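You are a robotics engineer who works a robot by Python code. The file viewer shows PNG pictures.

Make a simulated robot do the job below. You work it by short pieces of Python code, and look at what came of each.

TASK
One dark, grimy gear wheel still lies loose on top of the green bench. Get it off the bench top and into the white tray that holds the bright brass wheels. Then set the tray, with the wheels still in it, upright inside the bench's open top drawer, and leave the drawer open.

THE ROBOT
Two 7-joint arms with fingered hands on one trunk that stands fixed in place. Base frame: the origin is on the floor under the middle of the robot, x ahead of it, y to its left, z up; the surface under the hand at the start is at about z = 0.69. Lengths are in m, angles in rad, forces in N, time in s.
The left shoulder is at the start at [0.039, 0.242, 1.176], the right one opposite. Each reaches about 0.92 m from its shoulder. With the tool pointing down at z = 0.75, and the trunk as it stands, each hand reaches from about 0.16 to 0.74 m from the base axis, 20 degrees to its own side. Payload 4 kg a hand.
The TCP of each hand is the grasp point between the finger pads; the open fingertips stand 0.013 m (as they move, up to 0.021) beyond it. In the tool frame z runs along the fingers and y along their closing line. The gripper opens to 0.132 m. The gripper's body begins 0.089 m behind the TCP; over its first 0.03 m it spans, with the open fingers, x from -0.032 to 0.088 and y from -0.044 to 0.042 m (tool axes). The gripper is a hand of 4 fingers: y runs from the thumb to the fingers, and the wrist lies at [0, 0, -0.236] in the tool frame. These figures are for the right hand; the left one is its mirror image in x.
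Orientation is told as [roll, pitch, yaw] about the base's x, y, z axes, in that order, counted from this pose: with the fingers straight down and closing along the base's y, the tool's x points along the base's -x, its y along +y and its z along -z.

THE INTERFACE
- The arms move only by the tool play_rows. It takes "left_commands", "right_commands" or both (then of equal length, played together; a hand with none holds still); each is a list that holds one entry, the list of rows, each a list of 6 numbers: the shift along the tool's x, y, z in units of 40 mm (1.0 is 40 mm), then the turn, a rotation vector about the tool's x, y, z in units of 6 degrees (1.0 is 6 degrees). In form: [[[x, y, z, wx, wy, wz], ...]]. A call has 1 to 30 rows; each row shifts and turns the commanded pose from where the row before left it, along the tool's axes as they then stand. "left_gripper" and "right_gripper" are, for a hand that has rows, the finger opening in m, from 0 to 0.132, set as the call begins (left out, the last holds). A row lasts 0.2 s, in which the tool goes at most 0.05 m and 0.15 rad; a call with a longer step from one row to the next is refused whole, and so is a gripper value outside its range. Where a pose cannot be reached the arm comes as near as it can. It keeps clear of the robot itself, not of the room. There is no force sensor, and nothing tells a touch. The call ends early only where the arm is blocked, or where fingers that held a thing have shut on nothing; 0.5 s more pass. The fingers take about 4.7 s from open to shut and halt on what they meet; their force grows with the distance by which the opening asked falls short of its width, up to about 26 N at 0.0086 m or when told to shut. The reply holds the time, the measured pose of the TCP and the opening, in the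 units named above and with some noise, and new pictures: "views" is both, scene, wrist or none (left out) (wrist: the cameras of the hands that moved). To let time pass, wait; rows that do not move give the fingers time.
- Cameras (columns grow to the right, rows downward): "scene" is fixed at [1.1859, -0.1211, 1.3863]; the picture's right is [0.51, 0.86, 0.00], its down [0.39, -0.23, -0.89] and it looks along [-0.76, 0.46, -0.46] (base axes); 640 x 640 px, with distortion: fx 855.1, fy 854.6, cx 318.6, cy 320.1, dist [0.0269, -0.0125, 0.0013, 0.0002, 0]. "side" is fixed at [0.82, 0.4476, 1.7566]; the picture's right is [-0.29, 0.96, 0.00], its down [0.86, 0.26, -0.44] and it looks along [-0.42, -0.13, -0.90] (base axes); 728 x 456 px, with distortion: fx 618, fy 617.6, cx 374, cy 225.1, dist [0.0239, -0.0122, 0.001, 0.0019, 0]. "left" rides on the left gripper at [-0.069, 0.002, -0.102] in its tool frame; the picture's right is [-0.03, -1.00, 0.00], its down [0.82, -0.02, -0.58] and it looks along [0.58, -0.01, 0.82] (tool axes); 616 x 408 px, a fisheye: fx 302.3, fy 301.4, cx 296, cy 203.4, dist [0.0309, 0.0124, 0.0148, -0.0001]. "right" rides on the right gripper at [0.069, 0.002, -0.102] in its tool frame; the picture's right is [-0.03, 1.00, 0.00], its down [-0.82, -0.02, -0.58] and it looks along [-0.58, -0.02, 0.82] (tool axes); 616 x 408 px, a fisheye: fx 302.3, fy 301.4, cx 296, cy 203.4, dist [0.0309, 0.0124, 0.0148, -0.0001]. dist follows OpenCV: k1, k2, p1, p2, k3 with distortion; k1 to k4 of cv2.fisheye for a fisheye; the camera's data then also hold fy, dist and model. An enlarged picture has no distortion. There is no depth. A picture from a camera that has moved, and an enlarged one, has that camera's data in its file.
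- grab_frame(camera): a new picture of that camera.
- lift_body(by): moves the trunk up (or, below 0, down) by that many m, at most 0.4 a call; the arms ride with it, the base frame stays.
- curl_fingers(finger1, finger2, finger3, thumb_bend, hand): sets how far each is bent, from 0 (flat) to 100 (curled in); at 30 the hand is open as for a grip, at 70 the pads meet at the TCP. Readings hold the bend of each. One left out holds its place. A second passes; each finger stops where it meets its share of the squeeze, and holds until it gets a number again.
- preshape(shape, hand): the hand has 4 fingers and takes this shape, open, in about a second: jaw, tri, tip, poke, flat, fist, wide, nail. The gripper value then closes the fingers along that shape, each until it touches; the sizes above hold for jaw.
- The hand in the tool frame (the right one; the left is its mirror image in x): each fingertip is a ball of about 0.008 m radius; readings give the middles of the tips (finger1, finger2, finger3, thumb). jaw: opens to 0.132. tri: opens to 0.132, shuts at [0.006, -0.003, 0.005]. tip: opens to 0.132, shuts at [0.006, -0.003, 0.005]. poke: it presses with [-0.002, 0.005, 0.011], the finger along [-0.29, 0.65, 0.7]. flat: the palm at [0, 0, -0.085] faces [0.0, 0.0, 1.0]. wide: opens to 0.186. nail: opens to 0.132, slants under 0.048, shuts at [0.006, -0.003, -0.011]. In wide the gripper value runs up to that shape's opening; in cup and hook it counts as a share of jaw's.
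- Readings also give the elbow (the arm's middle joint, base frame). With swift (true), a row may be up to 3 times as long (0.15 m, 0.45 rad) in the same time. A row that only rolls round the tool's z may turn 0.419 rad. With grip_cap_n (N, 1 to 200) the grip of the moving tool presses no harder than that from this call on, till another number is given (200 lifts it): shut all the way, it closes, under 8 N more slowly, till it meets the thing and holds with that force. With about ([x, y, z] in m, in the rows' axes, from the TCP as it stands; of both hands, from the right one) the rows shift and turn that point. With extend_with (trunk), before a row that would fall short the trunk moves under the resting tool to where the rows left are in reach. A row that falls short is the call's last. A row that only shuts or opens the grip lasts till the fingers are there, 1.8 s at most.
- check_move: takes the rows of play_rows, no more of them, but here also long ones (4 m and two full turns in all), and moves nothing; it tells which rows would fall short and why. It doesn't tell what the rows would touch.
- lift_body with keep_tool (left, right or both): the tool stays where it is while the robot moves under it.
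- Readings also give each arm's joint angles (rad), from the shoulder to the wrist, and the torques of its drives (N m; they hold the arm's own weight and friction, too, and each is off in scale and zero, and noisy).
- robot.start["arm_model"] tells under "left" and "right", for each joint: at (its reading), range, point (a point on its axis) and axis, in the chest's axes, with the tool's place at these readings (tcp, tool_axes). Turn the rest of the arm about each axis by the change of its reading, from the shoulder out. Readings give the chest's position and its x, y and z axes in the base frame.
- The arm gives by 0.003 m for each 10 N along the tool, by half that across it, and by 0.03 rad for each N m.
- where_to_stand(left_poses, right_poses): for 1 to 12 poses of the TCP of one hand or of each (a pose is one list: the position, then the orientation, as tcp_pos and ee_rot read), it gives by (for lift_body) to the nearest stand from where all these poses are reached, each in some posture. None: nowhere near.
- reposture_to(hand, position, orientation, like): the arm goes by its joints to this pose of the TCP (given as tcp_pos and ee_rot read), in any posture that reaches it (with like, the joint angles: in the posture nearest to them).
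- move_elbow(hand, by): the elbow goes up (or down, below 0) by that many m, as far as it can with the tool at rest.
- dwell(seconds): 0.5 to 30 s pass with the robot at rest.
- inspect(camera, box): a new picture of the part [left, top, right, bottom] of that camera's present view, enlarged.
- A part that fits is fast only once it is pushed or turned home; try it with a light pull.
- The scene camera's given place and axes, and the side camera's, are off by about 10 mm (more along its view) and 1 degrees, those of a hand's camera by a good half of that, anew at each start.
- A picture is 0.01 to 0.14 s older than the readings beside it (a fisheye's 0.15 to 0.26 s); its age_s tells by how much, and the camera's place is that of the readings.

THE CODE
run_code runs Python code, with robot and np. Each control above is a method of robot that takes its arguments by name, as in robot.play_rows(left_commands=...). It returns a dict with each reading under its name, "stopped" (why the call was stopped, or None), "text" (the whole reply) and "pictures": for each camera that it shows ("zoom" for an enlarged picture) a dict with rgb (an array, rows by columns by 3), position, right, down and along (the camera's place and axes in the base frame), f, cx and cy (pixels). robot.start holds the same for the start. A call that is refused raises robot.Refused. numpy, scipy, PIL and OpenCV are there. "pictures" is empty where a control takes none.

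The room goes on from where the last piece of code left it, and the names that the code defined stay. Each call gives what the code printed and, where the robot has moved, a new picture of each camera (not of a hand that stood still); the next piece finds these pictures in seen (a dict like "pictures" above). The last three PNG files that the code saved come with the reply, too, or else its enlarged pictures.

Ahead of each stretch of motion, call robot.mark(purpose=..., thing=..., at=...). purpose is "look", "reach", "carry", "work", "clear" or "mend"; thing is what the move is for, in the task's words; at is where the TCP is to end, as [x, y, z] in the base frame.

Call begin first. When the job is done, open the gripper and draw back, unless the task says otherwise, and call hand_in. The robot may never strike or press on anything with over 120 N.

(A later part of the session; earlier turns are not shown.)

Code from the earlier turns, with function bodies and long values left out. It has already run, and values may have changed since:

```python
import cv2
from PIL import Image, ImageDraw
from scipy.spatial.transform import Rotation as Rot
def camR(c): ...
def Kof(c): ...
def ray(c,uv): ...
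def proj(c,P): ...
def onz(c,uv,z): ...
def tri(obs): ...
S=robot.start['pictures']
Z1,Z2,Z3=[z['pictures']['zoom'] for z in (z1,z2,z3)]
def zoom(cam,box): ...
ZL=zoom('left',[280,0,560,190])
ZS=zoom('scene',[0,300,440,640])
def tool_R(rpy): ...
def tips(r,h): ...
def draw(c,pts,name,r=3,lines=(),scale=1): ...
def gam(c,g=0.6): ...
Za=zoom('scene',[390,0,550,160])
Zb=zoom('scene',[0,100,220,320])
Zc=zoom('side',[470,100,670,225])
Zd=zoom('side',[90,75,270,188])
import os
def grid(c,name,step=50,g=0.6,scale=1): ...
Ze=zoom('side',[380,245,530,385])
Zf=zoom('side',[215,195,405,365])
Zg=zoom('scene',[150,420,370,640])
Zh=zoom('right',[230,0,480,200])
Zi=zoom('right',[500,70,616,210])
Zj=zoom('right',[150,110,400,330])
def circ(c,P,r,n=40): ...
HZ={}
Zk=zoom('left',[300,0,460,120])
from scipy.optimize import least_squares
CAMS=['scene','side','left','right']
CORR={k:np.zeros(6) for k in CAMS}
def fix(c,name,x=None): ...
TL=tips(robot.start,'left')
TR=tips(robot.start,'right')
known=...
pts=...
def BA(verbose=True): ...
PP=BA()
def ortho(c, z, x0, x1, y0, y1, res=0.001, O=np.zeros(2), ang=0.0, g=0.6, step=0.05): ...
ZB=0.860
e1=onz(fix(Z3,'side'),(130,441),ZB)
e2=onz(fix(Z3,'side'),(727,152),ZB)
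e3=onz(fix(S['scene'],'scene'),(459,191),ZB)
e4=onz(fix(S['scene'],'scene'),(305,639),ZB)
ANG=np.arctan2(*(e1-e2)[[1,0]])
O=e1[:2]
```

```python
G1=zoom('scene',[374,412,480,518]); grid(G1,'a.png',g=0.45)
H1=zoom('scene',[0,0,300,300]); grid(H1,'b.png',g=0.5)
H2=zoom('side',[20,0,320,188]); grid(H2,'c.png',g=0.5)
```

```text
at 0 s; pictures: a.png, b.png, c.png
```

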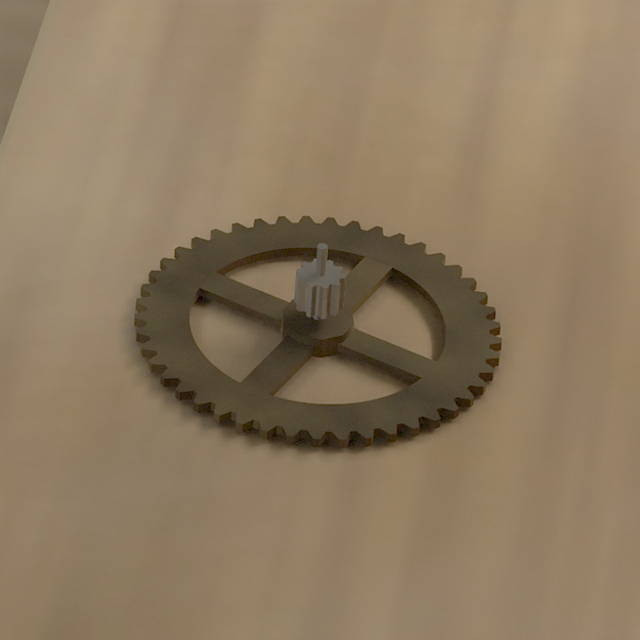

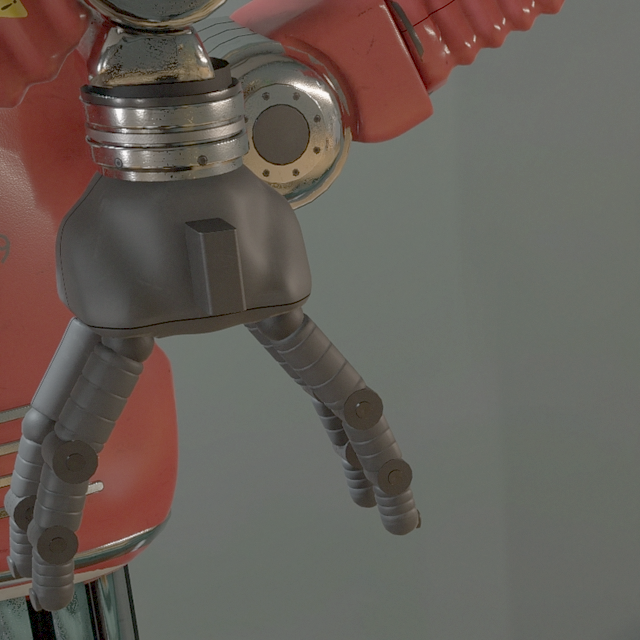

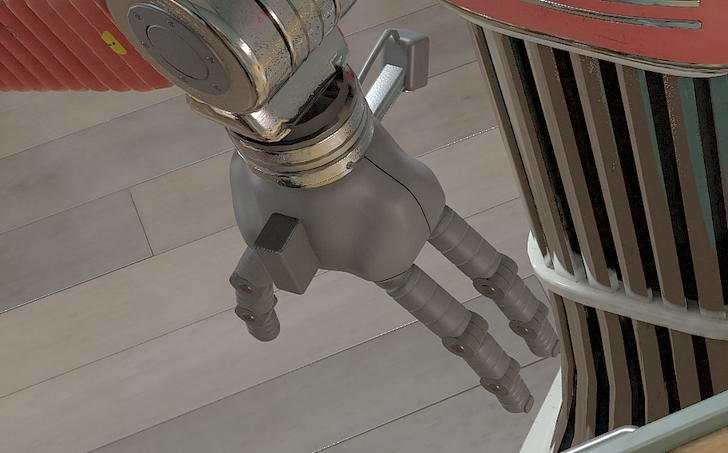

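```python
Rr=tool_R(robot.start['right_ee_rot']);pr=np.array(robot.start['right_tcp_pos'])
for a,b in [((203,233),(254,245)),((235,228),(281,252)),((186,222),(273,213)),((245,311),(304,294))]:
    P,e=tri([(fix(H1,'scene'),a),(fix(H2,'side'),b)]);print(Rr.T@(P-pr),e)
EU=np.array([np.cos(ANG),np.sin(ANG),0]);EV=np.array([-np.sin(ANG),np.cos(ANG),0]);O3=np.array([O[0],O[1],0])
def toB(P): P=np.array(P)-O3; return np.stack([P@EU,P@EV,P[...,2]],-1)
def fromB(u,v,z): return O3+u*EU+v*EV+np.array([0,0,z])
# drawer corners
for n,obs in {'floorFL':[(fix(ZS,'scene'),(327,311)),(fix(Z3,'side'),(524,90))],
 'topFL':[(fix(ZS,'scene'),(321,214)),(fix(Z3,'side'),(526,43)),(fix(ZL,'left'),(244,501))],
 'topFR':[(fix(Zj,'right'),(133,180)),(fix(Z3,'side'),(117,223))],
 'corkA':[(fix(Zj,'right'),(257,140)),(fix(Z3,'side'),(191,274))],
 'corkB':[(fix(Zj,'right'),(311,84)),(fix(Z3,'side'),(241,253))],
 'corkC':[(fix(Zj,'right'),(359,224)),(fix(Z3,'side'),(220,352))],
 'corkD':[(fix(Zj,'right'),(412,178)),(fix(Z3,'side'),(271,329))],}.items():
    P,e=tri(obs);print(n,toB(P),e)
g=fix(G1,'scene')
print([onz(g,p,0.862) for p in [(135,318),(501,335),(310,216),(328,441)]])
G2=zoom('side',[271,325,392,401]); grid(G2,'a.png',g=0.45)
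AM=robot.start['arm_model']
def FK(h,q,cp,cR):
    m=AM[h];R=np.eye(3);t=np.zeros(3);ps=[];ax=[]
    for i in range(7):
        p=np.array(m['point'][i]);a=np.array(m['axis'][i]);a=a/np.linalg.norm(a)
        ps.append(R@p+t);ax.append(R@a)
        Ri=Rot.from_rotvec(a*(q[i]-m['at'][i])).as_matrix()
        t=R@(p-Ri@p)+t;R=R@Ri
    return cp+cR@(R@np.array(m['tcp'])+t),cR@R@np.array(m['tool_axes']).T,cp+np.array(ps)@cR.T,np.array(ax)@cR.T
cp=np.array(robot.start['chest position']);cR=np.array(robot.start['chest axes']).T
for h in('left','right'): print(FK(h,robot.start[h+'_joint angles'],cp,cR)[:3])
```

```text
[-0.0511 -0.006  -0.1351] [0.0008 0.0008]
[-0.0504  0.0065 -0.1349] [0.0004 0.0004]
[-0.0326 -0.0064 -0.1352] [0.0007 0.0007]
[-0.0509  0.0065 -0.104 ] [0.0003 0.0003]
floorFL [-0.5642 -0.2567  0.6925] [0.0003 0.0003]
topFL [-0.5644 -0.258   0.8039] [0.0019 0.0017 0.0012]
topFR [-0.0408 -0.2568  0.8009] [0.0011 0.0011]
corkA [-0.0817 -0.1997  0.7168] [0.0004 0.0004]
corkB [-0.144  -0.1983  0.716 ] [0.0001 0.0001]
corkC [-0.0821 -0.0926  0.7201] [0.0005 0.0005]
corkD [-0.1433 -0.0915  0.7206] [0.0006 0.0006]
[array([0.6184, 0.2977, 0.862 ]), array([0.653 , 0.3467, 0.862 ]), array([0.6105, 0.3396, 0.862 ]), array([0.6605, 0.3057, 0.862 ])]
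(array([0.3982, 0.5434, 1.1476]), array([[-1.    , -0.0005, -0.0002],
       [-0.0006,  1.    ,  0.001 ],
       [ 0.0002,  0.001 , -1.    ]]), array([[0.0377, 0.1697, 1.1761],
       [0.0377, 0.2417, 1.1761],
       [0.04  , 0.3384, 1.2197],
       [0.076 , 0.561 , 1.3262],
       [0.1806, 0.5743, 1.3534],
       [0.3982, 0.5431, 1.3839],
       [0.3983, 0.5431, 1.3289]]))
(array([0.4637, 0.073 , 1.0914]), array([[-1.    ,  0.0006,  0.0001],
       [ 0.0006,  1.    ,  0.0001],
       [-0.0001,  0.0001, -1.    ]]), array([[ 0.0378, -0.1711,  1.176 ],
       [ 0.0378, -0.2431,  1.176 ],
       [ 0.1438, -0.2432,  1.1763],
       [ 0.3914, -0.2157,  1.1903],
       [ 0.4353, -0.1258,  1.2331],
       [ 0.4637,  0.0729,  1.3278],
       [ 0.4637,  0.073 ,  1.2727]]))
at 0 s; pictures: a.png
```

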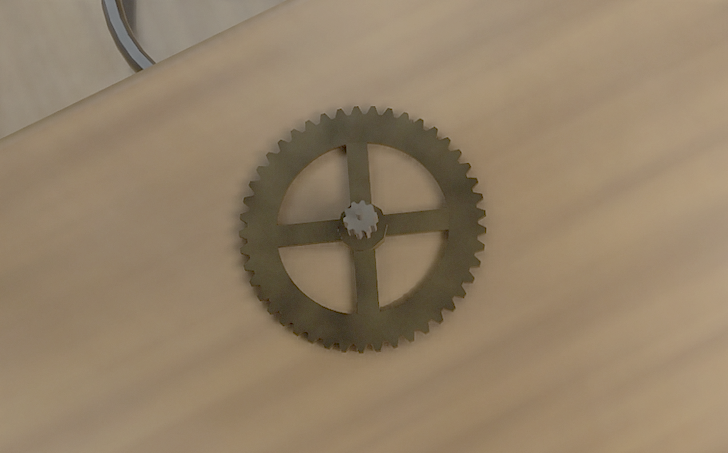

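```python
print('wheel top centre',tri([(fix(G1,'scene'),(318.5,324)),(fix(G2,'side'),(363,228))]))
print('pinion top',tri([(fix(G1,'scene'),(321,273)),(fix(G2,'side'),(360,217))]))
ze=fix(Ze,'side')
# rim outer edge points
E={'AB':[(294,48),(171,182)],'BC':[(171,204),(422,417)],'CD':[(446,416),(572,260)],'DA':[(571,238),(322,41)]}
for k,v in E.items():
    a,b=[onz(ze,p,0.886) for p in v];print(k,a,b,np.degrees(np.arctan2(*(b-a)[[1,0]])))
TC=np.mean([PP['tray'+k] for k in 'ABCD'],0);print(TC)
def rrect(L,W,r=0.009,n=6):
    o=[]
    for k,(sx,sy) in enumerate([(1,1),(-1,1),(-1,-1),(1,-1)]):
        for t in np.linspace(0,np.pi/2,n)+k*np.pi/2: o.append([sx*(L/2-r)+r*np.cos(t),sy*(W/2-r)+r*np.sin(t)])
    return np.array(o+[o[0]])
def trayline(c,psi,z,L=0.158,W=0.11):
    q=rrect(L,W)@np.array([[np.cos(psi),np.sin(psi)],[-np.sin(psi),np.cos(psi)]])+np.array(c)[:2]
    return np.c_[q,np.full(len(q),z)]
PSI=np.radians(66)
T2=zoom('scene',[385,280,560,455])
for n,c,nm in(('side',Ze,'a.png'),('scene',T2,'b.png'),('right',Zi,'c.png')):
    draw(gam(fix(c,n)),[],nm,lines=[trayline(TC,PSI,0.886),trayline(TC,PSI,0.860)],scale=1.5)
```

```text
wheel top centre (array([0.6378, 0.3209, 0.8643]), array([0.0002, 0.0002]))
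pinion top (array([0.6376, 0.3208, 0.8746]), array([0.0001, 0.0001]))
AB [0.4449 0.4191 0.886 ] [0.5263 0.3833 0.886 ] -23.749412445826298
BC [0.5363 0.3864 0.886 ] [0.5952 0.5184 0.886 ] 65.9764347949742
CD [0.5916 0.5283 0.886 ] [0.5061 0.5656 0.886 ] 156.37808099508734
DA [0.4961 0.5631 0.886 ] [0.4374 0.4307 0.886 ] -113.93135042962498
[0.5169 0.4743 0.886 ]
at 0 s; pictures: a.png, b.png, c.png
```

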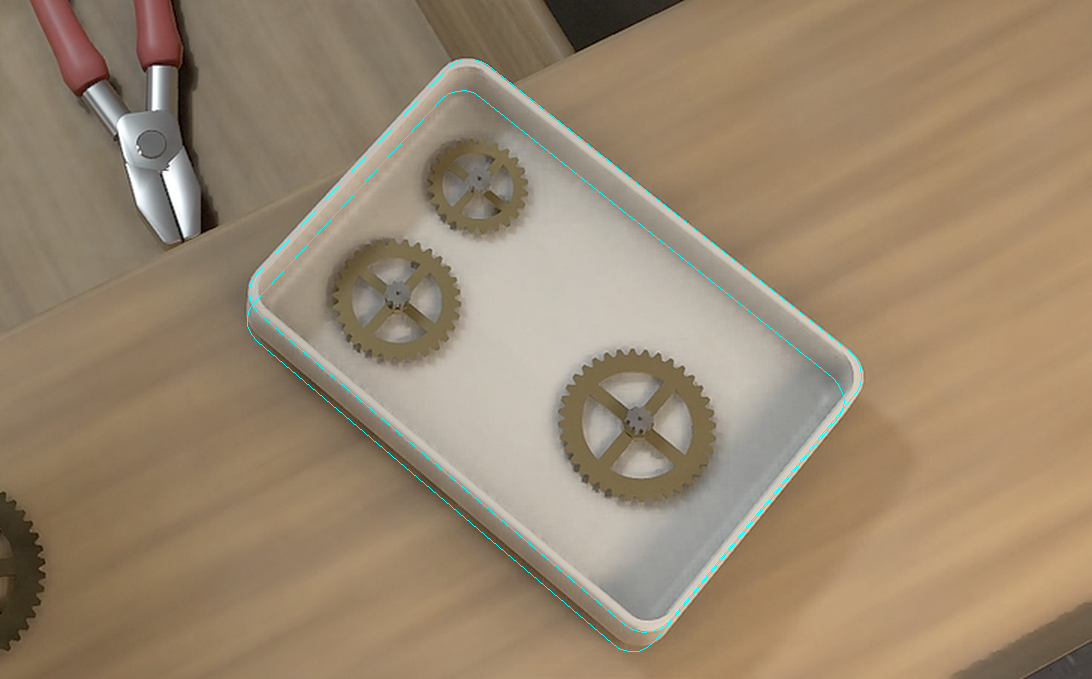

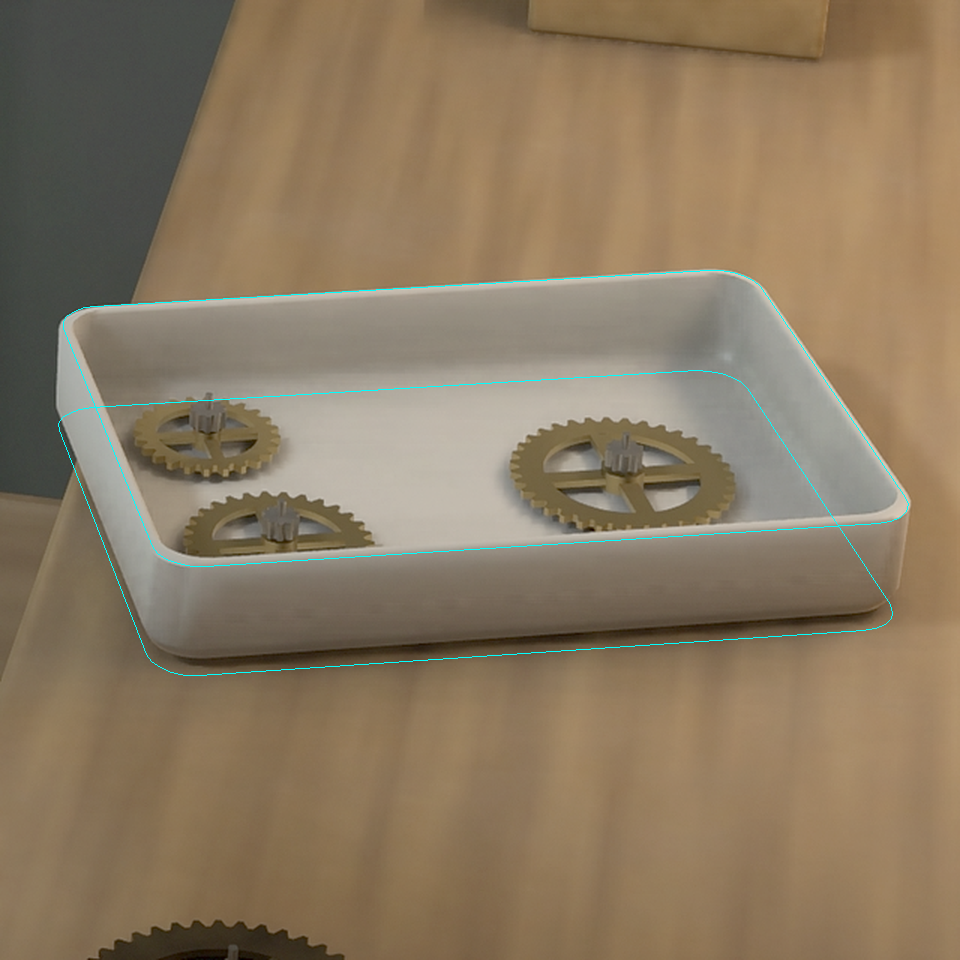

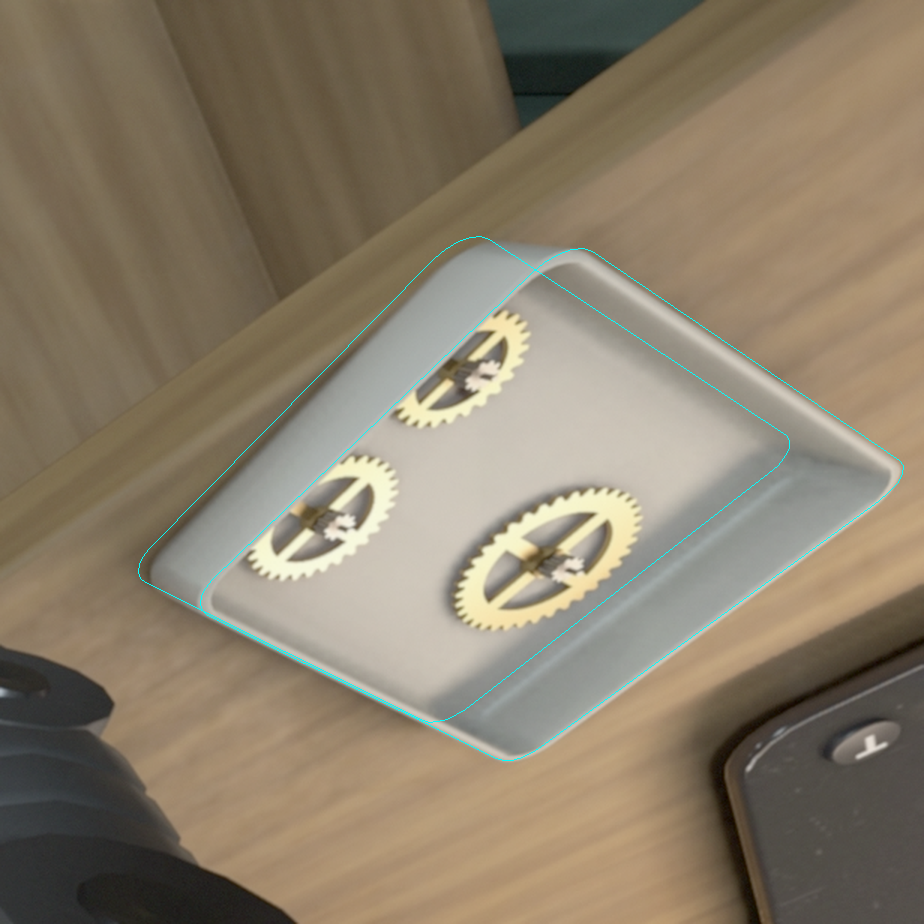

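```python
ZB=0.8615;ZD=0.6925
zf=fix(Zf,'side');zh=fix(Zh,'right')
for n,c,p,z in [('pl tip',zf,(549,265),.70),('pl tipR',zh,(512,269),.70),('pl hR',zf,(484,170),.70),('pl headR',zf,(516,200),.704),('pen tip',zh,(276,490),.696),('ring c',zh,(357,375),.701),('ring e',zh,(409,370),.701)]:
    print(n,toB(onz(c,p,z)))
def segd(P,a,b):
    a=np.array(a);b=np.array(b);t=np.clip((P-a)@(b-a)/max((b-a)@(b-a),1e-9),0,1);return np.linalg.norm(P-a-t[:,None]*(b-a),axis=1)
def boxd(P,lo,hi):
    d=np.maximum(np.array(lo)-P,P-np.array(hi));return np.linalg.norm(np.maximum(d,0),axis=1)+np.minimum(d.max(1),0)
def ext(d2,dz): return np.hypot(np.maximum(d2,0),np.maximum(dz,0))+np.minimum(np.maximum(d2,dz),0)
def obst(P):
    Q=P[:,:2];z=P[:,2]
    return {'pliers':ext(np.minimum.reduce([segd(Q,(-.440,-.058),(-.443,-.09))-.011,segd(Q,(-.435,-.125),(-.443,-.216))-.008,segd(Q,(-.463,-.125),(-.484,-.21))-.008]),z-.707),
    'magn':ext(np.minimum(segd(Q,(-.306,-.066),(-.306,-.066))-.042,segd(Q,(-.302,-.11),(-.294,-.2))-.012),z-.712),
    'pencil':ext(segd(Q,(-.193,-.03),(-.208,-.2))-.004,z-.700),
    'cork':boxd(P,(-.144,-.2,.6),(-.081,-.091,.722)),
    'wallL':boxd(P,(-.58,-.27,.6),(-.564,.3,.803)),'wallR':boxd(P,(-.041,-.27,.6),(-.025,.3,.803)),
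    'front':boxd(P,(-.60,-.285,.6),(-.005,-.257,.822)),
    'bench':boxd(P,(-1.2,0,.83),(0,.6,ZB))}
def boxpts(lo,hi,n=3): return np.array(np.meshgrid(*[np.linspace(a,b,n) for a,b in zip(lo,hi)])).reshape(3,-1).T
def handpts(gap):
    P=[];r=[]
    for sx in(1,-1):
        for sy in(1,-1):
            for t in np.linspace(0,1,7):
                P.append([sx*.018,sy*((gap/2+.008)*(1-t**1.6)+.03*t**1.6),.005-.09*t]);r.append(.0095 if t==0 else .012)
    for lo,hi,n in[((-.035,-.046,-.138),(.035,.046,-.085),4),((.03,-.008,-.136),(.052,.008,-.10),3),((-.088,-.016,-.125),(-.055,.016,-.089),3)]:
        b=boxpts(lo,hi,n);P+=list(b);r+=[0]*len(b)
    for z,rr in[(-.15,.036),(-.17,.036),(-.19,.036),(-.236,.055)]: P.append([0,0,z]);r.append(rr)
    return np.array(P),np.array(r)
TQ=np.vstack([np.linspace(a,b,max(2,int(np.linalg.norm(a-b)/.006))) for a,b in zip(rrect(.158,.11)[:-1],rrect(.158,.11)[1:])])
def Rz(a): return Rot.from_euler('z',a).as_matrix()
def graspR(psi,th,camfwd):
    # psi: heading of tray's long axis (away from robot); fingers lean forward by th
    return Rz(psi)@Rot.from_euler('y',-th).as_matrix()@tool_R([0,0,0 if camfwd else np.pi])
HP,HRr=handpts(0.120)
def clear(u,v,psi,off,th,camfwd,z=ZD,det=False,gh=0.0145):
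    Tq=np.c_[TQ,np.zeros(len(TQ))]@Rz(psi).T+[u,v,z]
    R=graspR(psi,th,camfwd);p=np.array([u,v,z+gh])-off*Rz(psi)[:,0]-R[:,2]*.005
    a={k:d.min() for k,d in obst(np.vstack([Tq,Tq+[0,0,.024]])).items()};b={k:(d-HRr).min() for k,d in obst(HP@R.T+p).items()}
    if det: return {**{'T'+k:round(x,3) for k,x in a.items() if x<.03},**{'H'+k:round(x,3) for k,x in b.items() if x<.03}}
    return min(min(a.values()),min(b.values()))
from scipy.optimize import minimize
for camfwd in(False,True):
  for off,th in[(0,0),(0.02,13),(0.035,13),(0.045,13)]:
    out=[]
    for x0 in[(-.125,0,90),(-.38,0,45),(-.38,0,135),(-.39,0,90),(-.45,0,0.1),(-.48,0,70),(-.14,0,45),(-.14,0,135),(-.37,-.17,90)]:
        s=minimize(lambda x:-clear(x[0],x[1],x[2],off,np.radians(th),camfwd),[x0[0],x0[1],np.radians(x0[2])],method='Nelder-Mead',options=dict(maxfev=200,initial_simplex=np.array([x0[0],x0[1],np.radians(x0[2])])+np.vstack([np.zeros(3),np.diag([.01,.01,.1])])))
        out.append((round(-s.fun,4),round(s.x[0],3),round(s.x[1],3),round(np.degrees(s.x[2]))))
    print(camfwd,off,th,[tuple(map(float,o)) for o in sorted(out)[::-1][:5]])
```

```text
pl tip [-0.4368 -0.0522  0.7   ]
pl tipR [-0.4352 -0.0451  0.7   ]
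pl hR [-0.4284 -0.1349  0.7   ]
pl headR [-0.4375 -0.1032  0.704 ]
pen tip [-0.1945 -0.027   0.696 ]
ring c [-0.3093 -0.0638  0.701 ]
ring e [-0.3411 -0.0363  0.701 ]
False 0 0 [(-0.0047, -0.443, -0.08, 82.0), (-0.0069, -0.393, -0.17, 106.0), (-0.0355, -0.125, 0.0, 90.0), (-0.0355, -0.14, 0.0, 135.0), (-0.0355, -0.14, 0.0, 45.0)]
False 0.02 13 [(-0.0015, -0.123, -0.01, 100.0), (-0.0036, -0.44, -0.049, 22.0), (-0.007, -0.133, -0.01, 49.0), (-0.0073, -0.131, -0.006, 136.0), (-0.0085, -0.422, 0.025, 86.0)]
False 0.035 13 [(0.0072, -0.464, -0.022, 76.0), (0.0015, -0.137, -0.004, 111.0), (-0.0008, -0.174, 0.01, 76.0), (-0.0058, -0.448, -0.085, 33.0), (-0.0073, -0.14, 0.0, 135.0)]
False 0.045 13 [(0.0072, -0.464, -0.022, 76.0), (0.0015, -0.138, -0.003, 108.0), (-0.0008, -0.164, 0.012, 73.0), (-0.0055, -0.374, -0.004, 40.0), (-0.0058, -0.439, -0.063, 16.0)]
True 0 0 [(-0.0069, -0.393, -0.17, 106.0), (-0.007, -0.473, -0.033, 89.0), (-0.0355, -0.125, 0.0, 90.0), (-0.0355, -0.14, 0.0, 135.0), (-0.0355, -0.14, 0.0, 45.0)]
True 0.02 13 [(-0.0036, -0.44, -0.049, 22.0), (-0.008, -0.112, -0.013, 88.0), (-0.0105, -0.368, -0.181, 90.0), (-0.0105, -0.379, -0.019, 53.0), (-0.0117, -0.133, -0.01, 139.0)]
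True 0.035 13 [(0.0064, -0.48, -0.033, 94.0), (-0.0057, -0.443, -0.073, 29.0), (-0.008, -0.125, 0.0, 90.0), (-0.008, -0.147, -0.005, 62.0), (-0.0105, -0.373, -0.01, 49.0)]
True 0.045 13 [(0.0082, -0.465, -0.03, 90.0), (0.0002, -0.437, -0.043, 13.0), (-0.008, -0.125, 0.0, 90.0), (-0.008, -0.15, 0.008, 77.0), (-0.008, -0.381, -0.0, 47.0)]
at 0 s; pictures: none, as the robot has not moved
```

```python
zg=fix(Zg,'scene');zl=fix(ZL,'left')
for n,obs in {'handle end ball':[(zf,(273,178)),(zg,(126,377)),(zh,(238,266)),(zl,(407,255))],
 'neck':[(zf,(335,279)),(zg,(357,404)),(zh,(319,345)),(zl,(375,190))],
 'ringtop c':[(zf,(367,333)),(zg,(462,409)),(zh,(357,377))]}.items():
    P,e=tri(obs);print(n,P,toB(P),e)
DM=np.zeros(2);DP=np.zeros(2)
def obst(P):
    z=P[:,2];Pm=P-np.r_[DM,0];Pp=P-np.r_[DP,0]
    return {'pliers':np.minimum.reduce([segd(Pp,(-.440,-.058,.699),(-.443,-.09,.699))-.011,segd(Pp,(-.435,-.125,.699),(-.434,-.17,.699))-.008,segd(Pp,(-.434,-.17,.699),(-.443,-.216,.699))-.008,segd(Pp,(-.463,-.125,.699),(-.484,-.21,.699))-.008]),
    'magn':np.minimum.reduce([ext(segd(Pm[:,:2],(-.307,-.066),(-.307,-.066))-.042,z-.708),segd(Pm,(-.302,-.11,.701),(-.298,-.15,.701))-.008,segd(Pm,(-.297,-.165,.701),(-.294,-.2,.701))-.012]),
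    'pencil':segd(P,(-.193,-.03,.696),(-.208,-.2,.696))-.004,
    'cork':boxd(P,(-.144,-.2,.6),(-.081,-.091,.722)),
    'wallL':boxd(P,(-.58,-.27,.6),(-.564,.3,.803)),'wallR':boxd(P,(-.041,-.27,.6),(-.025,.3,.803)),
    'front':boxd(P,(-.60,-.285,.6),(-.005,-.257,.822)),
    'bench':boxd(P,(-1.2,0,.83),(0,.6,ZB))}
TQ0=TQ.copy();TQ=np.vstack([TQ0,TQ0[::2]*.8,TQ0[::3]*.55,TQ0[::5]*.3])
for dm,dp in[((0,0),(0,0)),((.03,.02),(0,0)),((.034,.015),(0,0)),((.025,.025),(0,0)),((0,0),(-.038,0))]:
    DM=np.array(dm);DP=np.array(dp)
    x0=np.array([-.36+dp[0],-.165,np.radians(93)])
    s=minimize(lambda x:-clear(*x,0,0,True,gh=.017),x0,method='Nelder-Mead',options=dict(maxfev=300,initial_simplex=x0+np.vstack([np.zeros(3),np.diag([.01,.01,.1])])))
    print(dm,dp,-s.fun,s.x[:2],np.degrees(s.x[2]),{k:float(v) for k,v in clear(*s.x,0,0,True,det=True,gh=.017).items()})
```

```text
handle end ball [0.4591 0.1374 0.6989] [-0.2948 -0.1947  0.6989] [0.0017 0.0026 0.0005 0.0046]
neck [0.5157 0.205  0.7024] [-0.3027 -0.107   0.7024] [0.0012 0.0031 0.0008 0.0025]
ringtop c [0.5431 0.2391 0.7033] [-0.3076 -0.0635  0.7033] [0.0007 0.0001 0.0007]
(0, 0) (0, 0) -0.015499999999999958 [-0.36  -0.165] 93.0 {'Tpliers': 0.011, 'Tmagn': -0.015, 'Tfront': 0.011, 'Hpliers': -0.006, 'Hmagn': -0.012}
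(0.03, 0.02) (0, 0) -0.0004439966384186967 [-0.3526 -0.1566] 92.03451032560244 {'Tpliers': 0.019, 'Tmagn': -0.0, 'Tfront': 0.02, 'Hpliers': -0.0, 'Hmagn': -0.0}
(0.034, 0.015) (0, 0) 0.0013656777301045211 [-0.3503 -0.1626] 91.66228003191061 {'Tpliers': 0.021, 'Tmagn': 0.001, 'Tfront': 0.014, 'Hpliers': 0.001, 'Hmagn': 0.001}
(0.025, 0.025) (0, 0) -0.0021935474936761873 [-0.3553 -0.1519] 91.12132699520814 {'Tpliers': 0.017, 'Tmagn': -0.002, 'Tfront': 0.025, 'Hpliers': -0.002, 'Hmagn': -0.002}
(0, 0) (-0.038, 0) 0.0013703845558564395 [-0.387  -0.1724] 95.82792488865181 {'Tpliers': 0.019, 'Tmagn': 0.001, 'Tfront': 0.001, 'Hpliers': 0.001, 'Hmagn': 0.002}
at 0 s; pictures: none, as the robot has not moved
```

```python
from scipy.interpolate import BSpline
CMD={h:(np.array(robot.start[h+'_tcp_pos']),tool_R([0,0,0])) for h in('left','right')}
LAST=robot.start
def bez(ctrl,n=400):
    c=np.array(ctrl,float);k=min(3,len(c)-1)
    t=np.r_[np.zeros(k),np.linspace(0,1,len(c)-k+1),np.ones(k)]
    return BSpline(t,c,k)(np.linspace(0,1,n))
def prof(n,a=0.3):
    t=np.linspace(0,1,1001);v=np.minimum(1,np.minimum(t,1-t)/a);v=0.5-0.5*np.cos(np.pi*v)+0.12;s=np.r_[0,np.cumsum(v[1:])];s/=s[-1]
    return np.interp(np.arange(1,n+1)/n,t,s)
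def path(h,via,R1=None,n=10,rot=(0,1),start=None):
    p0,R0=start or CMD[h];R1=R0 if R1 is None else R1
    P=bez([p0]+list(via));L=np.r_[0,np.cumsum(np.linalg.norm(np.diff(P,axis=0),axis=1))]
    w=Rot.from_matrix(R0.T@R1).as_rotvec();out=[]
    for s in prof(n):
        p=np.array([np.interp(s*L[-1],L,P[:,i]) for i in range(3)]) if L[-1]>1e-9 else p0
        f=np.clip((s-rot[0])/(rot[1]-rot[0]),0,1)
        out.append((p,R0@Rot.from_rotvec(w*f).as_matrix()))
    return out
def rows(h,poses):
    p,R=CMD[h];o=[]
    for p1,R1 in poses:
        o.append([float(x) for x in np.r_[R.T@(p1-p)/0.04,Rot.from_matrix(R.T@R1).as_rotvec()/np.radians(6)]]);p,R=p1,R1
    return o
def rep(r,hs=('left','right')):
    print('t',r['time_s'],'stopped',r['stopped'],'chest',r['chest position'])
    for h in hs:
        print(h,r[h+'_tcp_pos'],r[h+'_ee_rot'],'err',np.array(r[h+'_tcp_pos'])-CMD[h][0],'gap',r[h+'_finger_gap'],r[h+'_shape'],r[h+'_bend'])
        print('  tips',r[h+'_fingertips']);print('  q',r[h+'_joint angles'],'tau',r[h+'_joint torques'],'elbow',r[h+'_elbow'])
def chk(**P):
    kw={h+'_commands':[rows(h,p)] for h,p in P.items()}
    for k,v in kw.items(): a=np.array(v[0]);print(k,len(a),'max step',np.linalg.norm(a[:,:3],axis=1).max()*.04,np.linalg.norm(a[:,3:],axis=1).max()*.1047)
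    print(robot.check_move(**kw)['text'])
def play(left=None,right=None,**kw):
    global LAST
    P={h:p for h,p in(('left',left),('right',right)) if p}
    r=robot.play_rows(**{h+'_commands':[rows(h,p)] for h,p in P.items()},**kw)
    for h,p in P.items(): CMD[h]=p[-1]
    LAST=r;rep(r,P)
    if r['stopped']: print(r['text'])
    return r
MG=fromB(-0.2995,-0.142,ZD+0.0145);RM=tool_R([0,0,np.radians(50)])
pre=MG+[0,0,0.05]
pa=path('right',[pre+[0,0,0.15],pre],RM,n=14,rot=(0,0.85))
chk(right=pa+path('right',[MG],n=4,start=pa[-1]))
print(MG)
```

```text
right_commands 18 max step 0.034497882946388024 0.10014347202295575
right hand would fall short: row 17, 18 (row 17: the arm would meet the robot's body; short by 0.005 m and 0.0 rad; the last pose is in reach with the trunk moved by -0.1 m; with extend_with the robot looks for a place from which the rows are in reach)
right fingertips at the last pose, as now bent (base frame): [[0.424, 0.211, 0.703], [0.448, 0.238, 0.703], [0.561, 0.143, 0.703], [0.538, 0.116, 0.703]]
[0.4932 0.178  0.707 ]
at 0 s; pictures: scene, side
```

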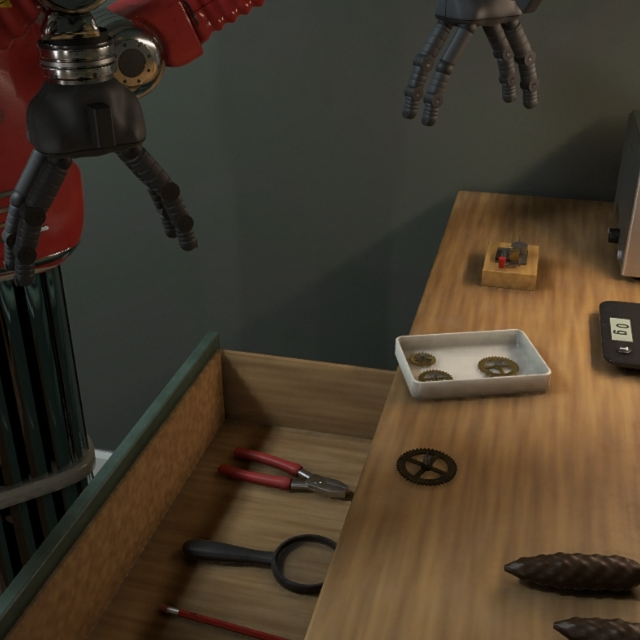

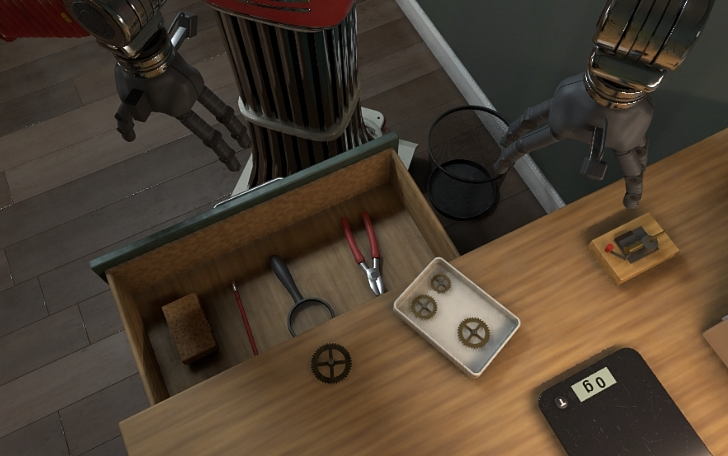

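```python
DMv=0.036*EU+0.014*EV
def pose6(p,yaw): return [float(x) for x in p]+[0,0,float(np.radians(yaw))]
PL=fromB(-0.351,-0.168,ZD+0.022)
Lp=[pose6([0.638,0.321,0.877],30),pose6([0.638,0.321,0.94],30),pose6([0.5,0.47,0.94],60),pose6([0.517,0.474,0.883],66),pose6(PL+[0,0,0.2],45),pose6(PL,45)]
Rp=[pose6(MG,50),pose6(MG+DMv,50)]
print(robot.where_to_stand(right_poses=Rp)['text'])
print(robot.where_to_stand(left_poses=Lp)['text'])
print(robot.where_to_stand(left_poses=Lp,right_poses=Rp)['text'])
```

```text
by: -0.3
by: -0.1
by: -0.3
at 0 s; pictures: scene, side
```

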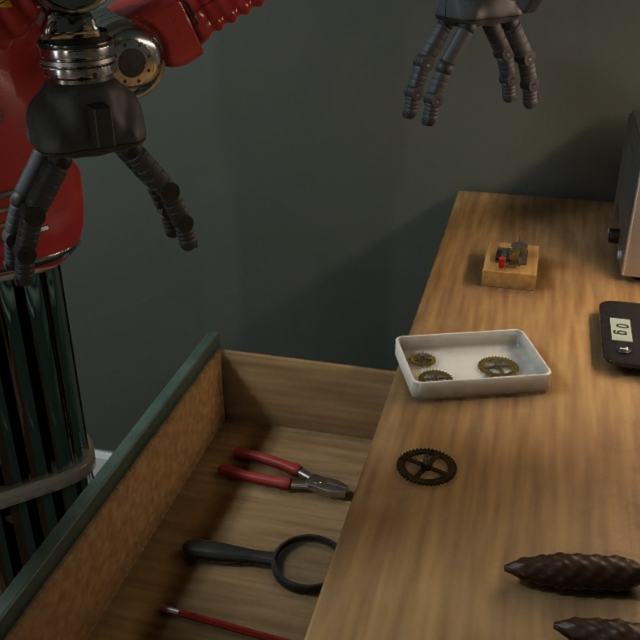

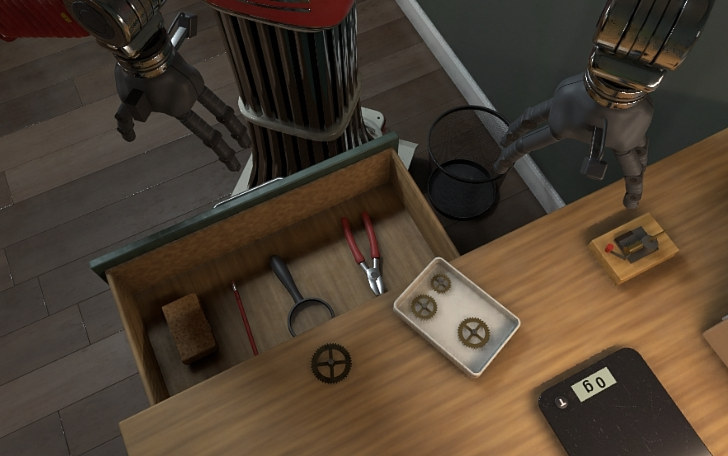

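```python
Y=lambda d: tool_R([0,0,np.radians(d)])
GP=np.array([0.6377,0.3208,0.877]);up=lambda z:np.array([0,0,z])
seq=[(MG+up(.26),Y(50)),(MG+up(.1),Y(50)),(MG,Y(50)),(MG+DMv,Y(50)),(MG+DMv+up(.2),Y(50)),(GP+up(.05),Y(50)),(GP,Y(50)),(GP+up(.05),Y(50)),(np.array([.5,.47,.93]),Y(66)),(np.array([.517,.474,.883]),Y(66)),(np.array([.517,.474,.92]),Y(66)),(PL+up(.2),Y(45)),(PL+up(.1),Y(45)),(PL,Y(45))]
for RH in([0.44,-0.18,1.03],[0.42,-0.22,1.0]):
    chk(left=seq,right=[(np.array(RH),Y(0))]*len(seq))
```

```text
left_commands 14 max step 0.41806583639191425 0.8724999999999999
right_commands 14 max step 0.26260110433888123 0.0
left hand would fall short: row 2, 3, 4, 5, 7, 14 (row 2: joint 1, 2 at its end (1 is at the shoulder); short by 0.051 m and 0.0 rad; another posture of the arm reaches the last pose; with extend_with the robot looks for a place from which the rows are in reach)
left fingertips at the last pose, as now bent (base frame): [[0.398, 0.261, 0.711], [0.373, 0.236, 0.711], [0.478, 0.131, 0.711], [0.503, 0.157, 0.711]]
right fingertips at the last pose, as now bent (base frame): [[0.422, -0.107, 1.026], [0.458, -0.107, 1.026], [0.458, -0.255, 1.026], [0.422, -0.255, 1.026]]
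left_commands 14 max step 0.41806583639191425 0.8724999999999999
right_commands 14 max step 0.31112913717618923 0.0
left hand would fall short: row 2, 3, 4, 5, 7, 14 (row 2: joint 1, 2 at its end (1 is at the shoulder); short by 0.051 m and 0.0 rad; another posture of the arm reaches the last pose; with extend_with the robot looks for a place from which the rows are in reach)
left fingertips at the last pose, as now bent (base frame): [[0.398, 0.261, 0.711], [0.373, 0.236, 0.711], [0.478, 0.131, 0.711], [0.503, 0.157, 0.711]]
right fingertips at the last pose, as now bent (base frame): [[0.402, -0.147, 0.996], [0.438, -0.147, 0.996], [0.438, -0.295, 0.996], [0.402, -0.295, 0.996]]
at 0 s; pictures: scene, side
```

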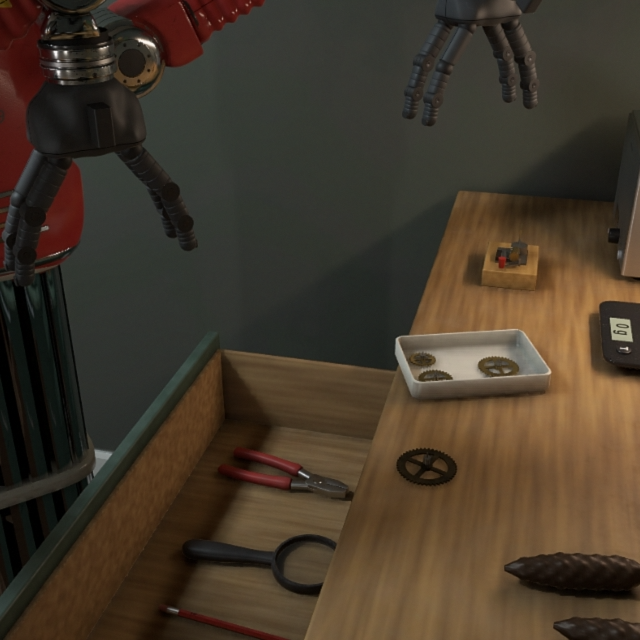

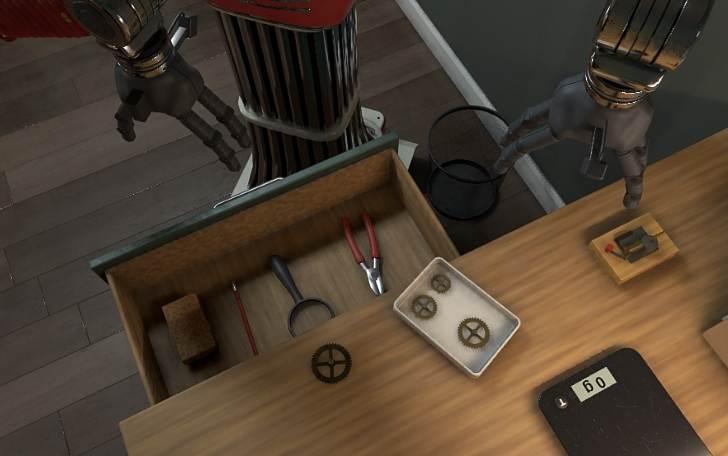

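```python
import io,contextlib
def chk2(**P):
    return robot.check_move(**{h+'_commands':[rows(h,p)] for h,p in P.items()})['text'].split('\n')
RH=np.array([0.44,-0.19,1.03])
top=MG+up(.2)
for via in ([[0.42,0.45,1.0],top+up(.08),top],[[0.40,0.54,0.98],[0.40,0.36,0.95],top+up(.05),top],[[0.36,0.45,0.98],[0.36,0.28,0.94],top],[[0.33,0.40,1.0],[0.36,0.2,0.94],top]):
    pa=path('left',via,Y(50),n=16)
    pb=path('right',[RH],n=10)
    L=pa+seq[1:];Rr_=pb+[pb[-1]]*(len(L)-len(pb))
    print([l for l in chk2(left=L,right=Rr_) if 'fingertips' not in l])
def IK(h,p,R,q0,cp=cp,cR=cR,elz=None):
    rg=np.array(AM[h]['range'])
    def f(q):
        P,Rm,ps,_=FK(h,q,cp,cR)
        return np.r_[(P-p)*100,Rot.from_matrix(Rm.T@R).as_rotvec()*30,(q-q0)*.02,0 if elz is None else (ps[3][2]-elz)*3]
    s=least_squares(f,np.clip(q0,rg[:,0]+.01,rg[:,1]-.01),bounds=(rg[:,0],rg[:,1]));return s.x,np.linalg.norm(s.fun[:6]),FK(h,s.x,cp,cR)[2][3]
for p,R in seq: print(p,*IK('left',p,R,np.array([1.2,.8,1.3,1.4,-1.4,1.5,0.]),elz=1.12))
```

```text
['left hand would fall short: row 17, 18, 19, 20, 22, 29 (row 17: joint 1, 2 at its end (1 is at the shoulder); short by 0.054 m and 0.0 rad; another posture of the arm reaches the last pose; with extend_with the robot looks for a place from which the rows are in reach)']
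['left hand would fall short: row 17, 18, 19, 20, 22, 29 (row 17: joint 1, 2 at its end (1 is at the shoulder); short by 0.054 m and 0.0 rad; another posture of the arm reaches the last pose; with extend_with the robot looks for a place from which the rows are in reach)']
['left hand would fall short: row 17, 18, 19, 20, 22, 29 (row 17: joint 1, 2 at its end (1 is at the shoulder); short by 0.051 m and 0.0 rad; another posture of the arm reaches the last pose; with extend_with the robot looks for a place from which the rows are in reach)']
['left hand would fall short: row 17, 18, 19, 20, 22, 29 (row 17: joint 1, 2 at its end (1 is at the shoulder); short by 0.051 m and 0.0 rad; another posture of the arm reaches the last pose; with extend_with the robot looks for a place from which the rows are in reach)']
[0.4932 0.178  0.967 ] [ 1.4079  0.6914 -1.1855  1.8428 -1.6873  1.8417  0.402 ] 3.554633724407889e-05 [0.3229 0.4453 1.1195]
[0.4932 0.178  0.807 ] [ 1.4602  0.7022 -1.7041  1.7702 -1.7617  1.3543  0.3998] 4.941270529185038e-05 [0.3217 0.4469 1.1192]
[0.4932 0.178  0.707 ] [ 1.5059  0.575  -2.059   1.6127 -1.7327  1.018   0.4144] 6.480068656442715e-05 [0.3442 0.4113 1.119 ]
[0.5285 0.1623 0.707 ] [ 1.5124  0.4806 -2.0644  1.4557 -1.6358  1.009   0.325 ] 6.596205715169005e-05 [0.359  0.3812 1.1189]
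[0.5285 0.1623 0.907 ] [ 1.436   0.6319 -1.3768  1.688  -1.729   1.6592  0.3344] 3.778348054347217e-05 [0.3355 0.4263 1.1194]
[0.6377 0.3208 0.927 ] [ 1.4123  0.6438 -1.1623  1.1436 -1.8529  1.7326 -0.2595] 3.4005013834648946e-05 [0.3322 0.4314 1.1192]
[0.6377 0.3208 0.877 ] [ 1.4293  0.6588 -1.3567  1.1237 -1.7582  1.5709 -0.2516] 4.086024004239412e-05 [0.3302 0.4345 1.1191]
[0.6377 0.3208 0.927 ] [ 1.4123  0.6438 -1.1623  1.1436 -1.8529  1.7326 -0.2595] 3.4005013834648946e-05 [0.3322 0.4314 1.1192]
[0.5  0.47 0.93] [ 1.1736  1.1754 -0.9759  1.6117 -1.7419  1.7323 -0.0497] 3.857387832801517e-05 [0.1878 0.5583 1.1191]
[0.517 0.474 0.883] [ 1.2321  1.1491 -1.1665  1.52   -1.7363  1.5877 -0.0834] 4.178253617194353e-05 [0.1988 0.5528 1.1189]
[0.517 0.474 0.92 ] [ 1.217   1.139  -1.0391  1.5324 -1.7516  1.7024 -0.0845] 3.7265086032643706e-05 [0.2007 0.5518 1.1191]
[0.4384 0.1961 0.9145] [ 1.395   0.8441 -1.3466  2.0579 -1.6994  1.6796  0.4026] 4.389806665987342e-05 [0.2888 0.4861 1.1194]
[0.4384 0.1961 0.8145] [ 1.4385  0.8289 -1.6911  1.9908 -1.8115  1.3825  0.4074] 5.448372082032978e-05 [0.2928 0.4818 1.1192]
[0.4384 0.1961 0.7145] [ 1.4927  0.7075 -2.0478  1.838  -1.8653  1.0573  0.4509] 6.848042347825994e-05 [0.3187 0.4508 1.119 ]
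at 0 s; pictures: scene, side
```

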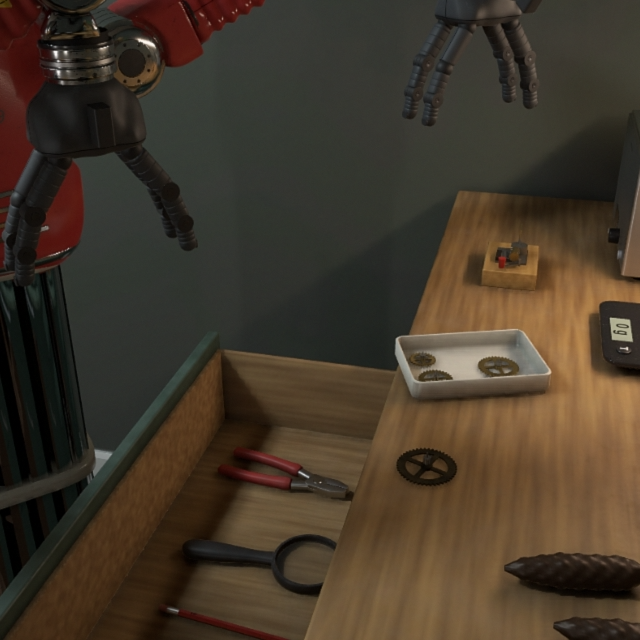

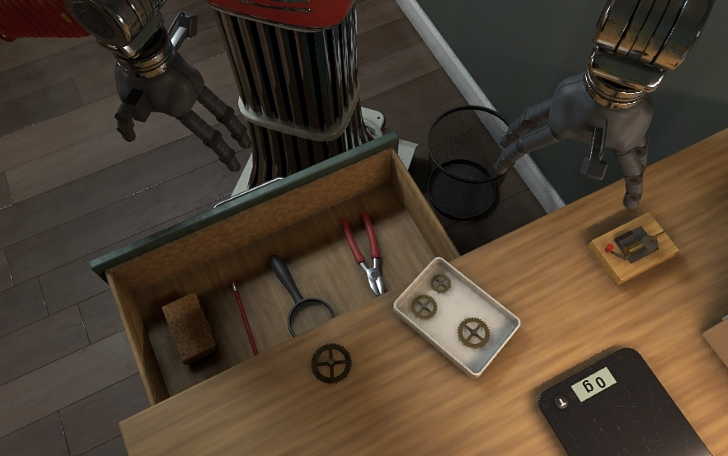

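```python
q0=np.array(robot.start['left_joint angles'])
top=MG+up(.22)
for elz in(1.12,1.17):
    q1,e,el=IK('left',top,Y(50),np.array([1.4,.7,-1.2,1.8,-1.7,1.8,.4]),elz=elz);print(q1,e,el)
    for s in np.linspace(0,1,9):
        P,R,ps,_=FK('left',q0+(q1-q0)*s,cp,cR);print(P,R[:,2],ps[3])
```

```text
[ 1.4191  0.7174 -1.3162  1.8453 -1.7058  1.7169  0.398 ] 3.1094763775605975e-06 [0.3182 0.4518 1.12  ]
[0.3982 0.5434 1.1476] [-0.0002  0.001  -1.    ] [0.076  0.561  1.3262]
[0.3784 0.5645 1.0907] [-0.0085 -0.0851 -0.9963] [0.057  0.5827 1.2727]
[0.3757 0.5548 1.0294] [-0.0262 -0.1723 -0.9847] [0.0573 0.5939 1.2158]
[0.3889 0.5179 0.9747] [-0.0534 -0.243  -0.9685] [0.0768 0.5942 1.1625]
[0.413  0.46   0.9345] [-0.0863 -0.2812 -0.9557] [0.1132 0.5839 1.1194]
[0.4405 0.389  0.9122] [-0.1142 -0.276  -0.9543] [0.1617 0.5633 1.0915]
[0.4649 0.3133 0.9064] [-0.1204 -0.2236 -0.9672] [0.2164 0.5336 1.0821]
[0.4825 0.2408 0.913 ] [-0.0868 -0.1278 -0.988 ] [0.2707 0.4959 1.092 ]
[0.4932 0.178  0.927 ] [ 0.  0. -1.] [0.3182 0.4518 1.12  ]
[ 1.6224  0.7363 -1.5796  1.8453 -1.592   1.553   0.4109] 8.985003501680999e-06 [0.3202 0.4564 1.1698]
[0.3982 0.5434 1.1476] [-0.0002  0.001  -1.    ] [0.076  0.561  1.3262]
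[0.3795 0.5639 1.0892] [ 0.0051 -0.0998 -0.995 ] [0.0545 0.5827 1.273 ]
[0.3799 0.5503 1.0264] [-0.0013 -0.2022 -0.9793] [0.055  0.5939 1.2163]
[0.3972 0.5071 0.972 ] [-0.0225 -0.286  -0.9579] [0.0769 0.5943 1.1647]
[0.424  0.4423 0.9341] [-0.0557 -0.3327 -0.9414] [0.1169 0.584  1.1257]
[0.4512 0.3662 0.9151] [-0.0894 -0.3291 -0.94  ] [0.1689 0.5638 1.1052]
[0.4721 0.2902 0.9114] [-0.1043 -0.2692 -0.9574] [0.2252 0.5348 1.1062]
[0.4849 0.2247 0.917 ] [-0.0793 -0.156  -0.9846] [0.2781 0.4985 1.1286]
[0.4932 0.178  0.927 ] [ 0.  0. -1.] [0.3202 0.4564 1.1698]
at 0 s; pictures: none, as the robot has not moved
```

```python
HPo,HRo=handpts(0.132)
for top,elz in(([0.48,0.2,1.02],1.17),([0.48,0.2,1.04],1.19)):
    q1,e,el=IK('left',np.array(top),Y(50),np.array([1.4,.7,-1.2,1.8,-1.7,1.8,.4]),elz=elz);print(q1,e,el)
    for s in np.linspace(0,1,9):
        P,R,ps,_=FK('left',q0+(q1-q0)*s,cp,cR);print(P,R[:,2],'lowest',((HPo@R.T+P)[:,2]-HRo).min().round(3))
print(chk2(right=path('right',[RH],n=10)))
```

```text
[ 1.5876  0.7727 -1.2674  1.8794 -1.5281  1.8348  0.4078] 2.8601129967268712e-06 [0.3114 0.4676 1.1699]
[0.3982 0.5434 1.1476] [-0.0002  0.001  -1.    ] lowest 1.133
[0.3765 0.5588 1.1021] [-0.0001 -0.0975 -0.9952] lowest 1.08
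[0.3733 0.546  1.0534] [-0.0094 -0.1967 -0.9804] lowest 1.025
[0.3867 0.5087 1.0121] [-0.031  -0.277  -0.9603] lowest 0.979
[0.4104 0.4533 0.9855] [-0.0626 -0.3214 -0.9449] lowest 0.952
[0.4366 0.3873 0.9762] [-0.0935 -0.3174 -0.9437] lowest 0.945
[0.4585 0.3184 0.982 ] [-0.1057 -0.2596 -0.9599] lowest 0.955
[0.4728 0.254  0.9982] [-0.0793 -0.1505 -0.9854] lowest 0.978
[0.48 0.2  1.02] [ 0.  0. -1.] lowest 1.005
[ 1.6651  0.7732 -1.3103  1.8638 -1.474   1.8298  0.4068] 3.620741704671806e-06 [0.3112 0.4675 1.1899]
[0.3982 0.5434 1.1476] [-0.0002  0.001  -1.    ] lowest 1.133
[0.3765 0.5583 1.104 ] [ 0.0052 -0.1047 -0.9945] lowest 1.082
[0.3742 0.5443 1.0571] [ 0.0002 -0.2109 -0.9775] lowest 1.027
[0.3888 0.5058 1.0182] [-0.0196 -0.2969 -0.9547] lowest 0.983
[0.4136 0.4491 0.9948] [-0.0521 -0.3447 -0.9373] lowest 0.959
[0.4399 0.3823 0.9889] [-0.086  -0.3408 -0.9362] lowest 0.955
[0.4611 0.3137 0.9979] [-0.1018 -0.2792 -0.9548] lowest 0.97
[0.4741 0.2509 1.0165] [-0.078  -0.1622 -0.9837] lowest 0.995
[0.48 0.2  1.04] [ 0.  0. -1.] lowest 1.025
['every row is in reach', 'right fingertips at the last pose, as now bent (base frame): [[0.422, -0.117, 1.026], [0.458, -0.117, 1.026], [0.458, -0.265, 1.026], [0.422, -0.265, 1.026]]']
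at 0 s; pictures: scene, side
```

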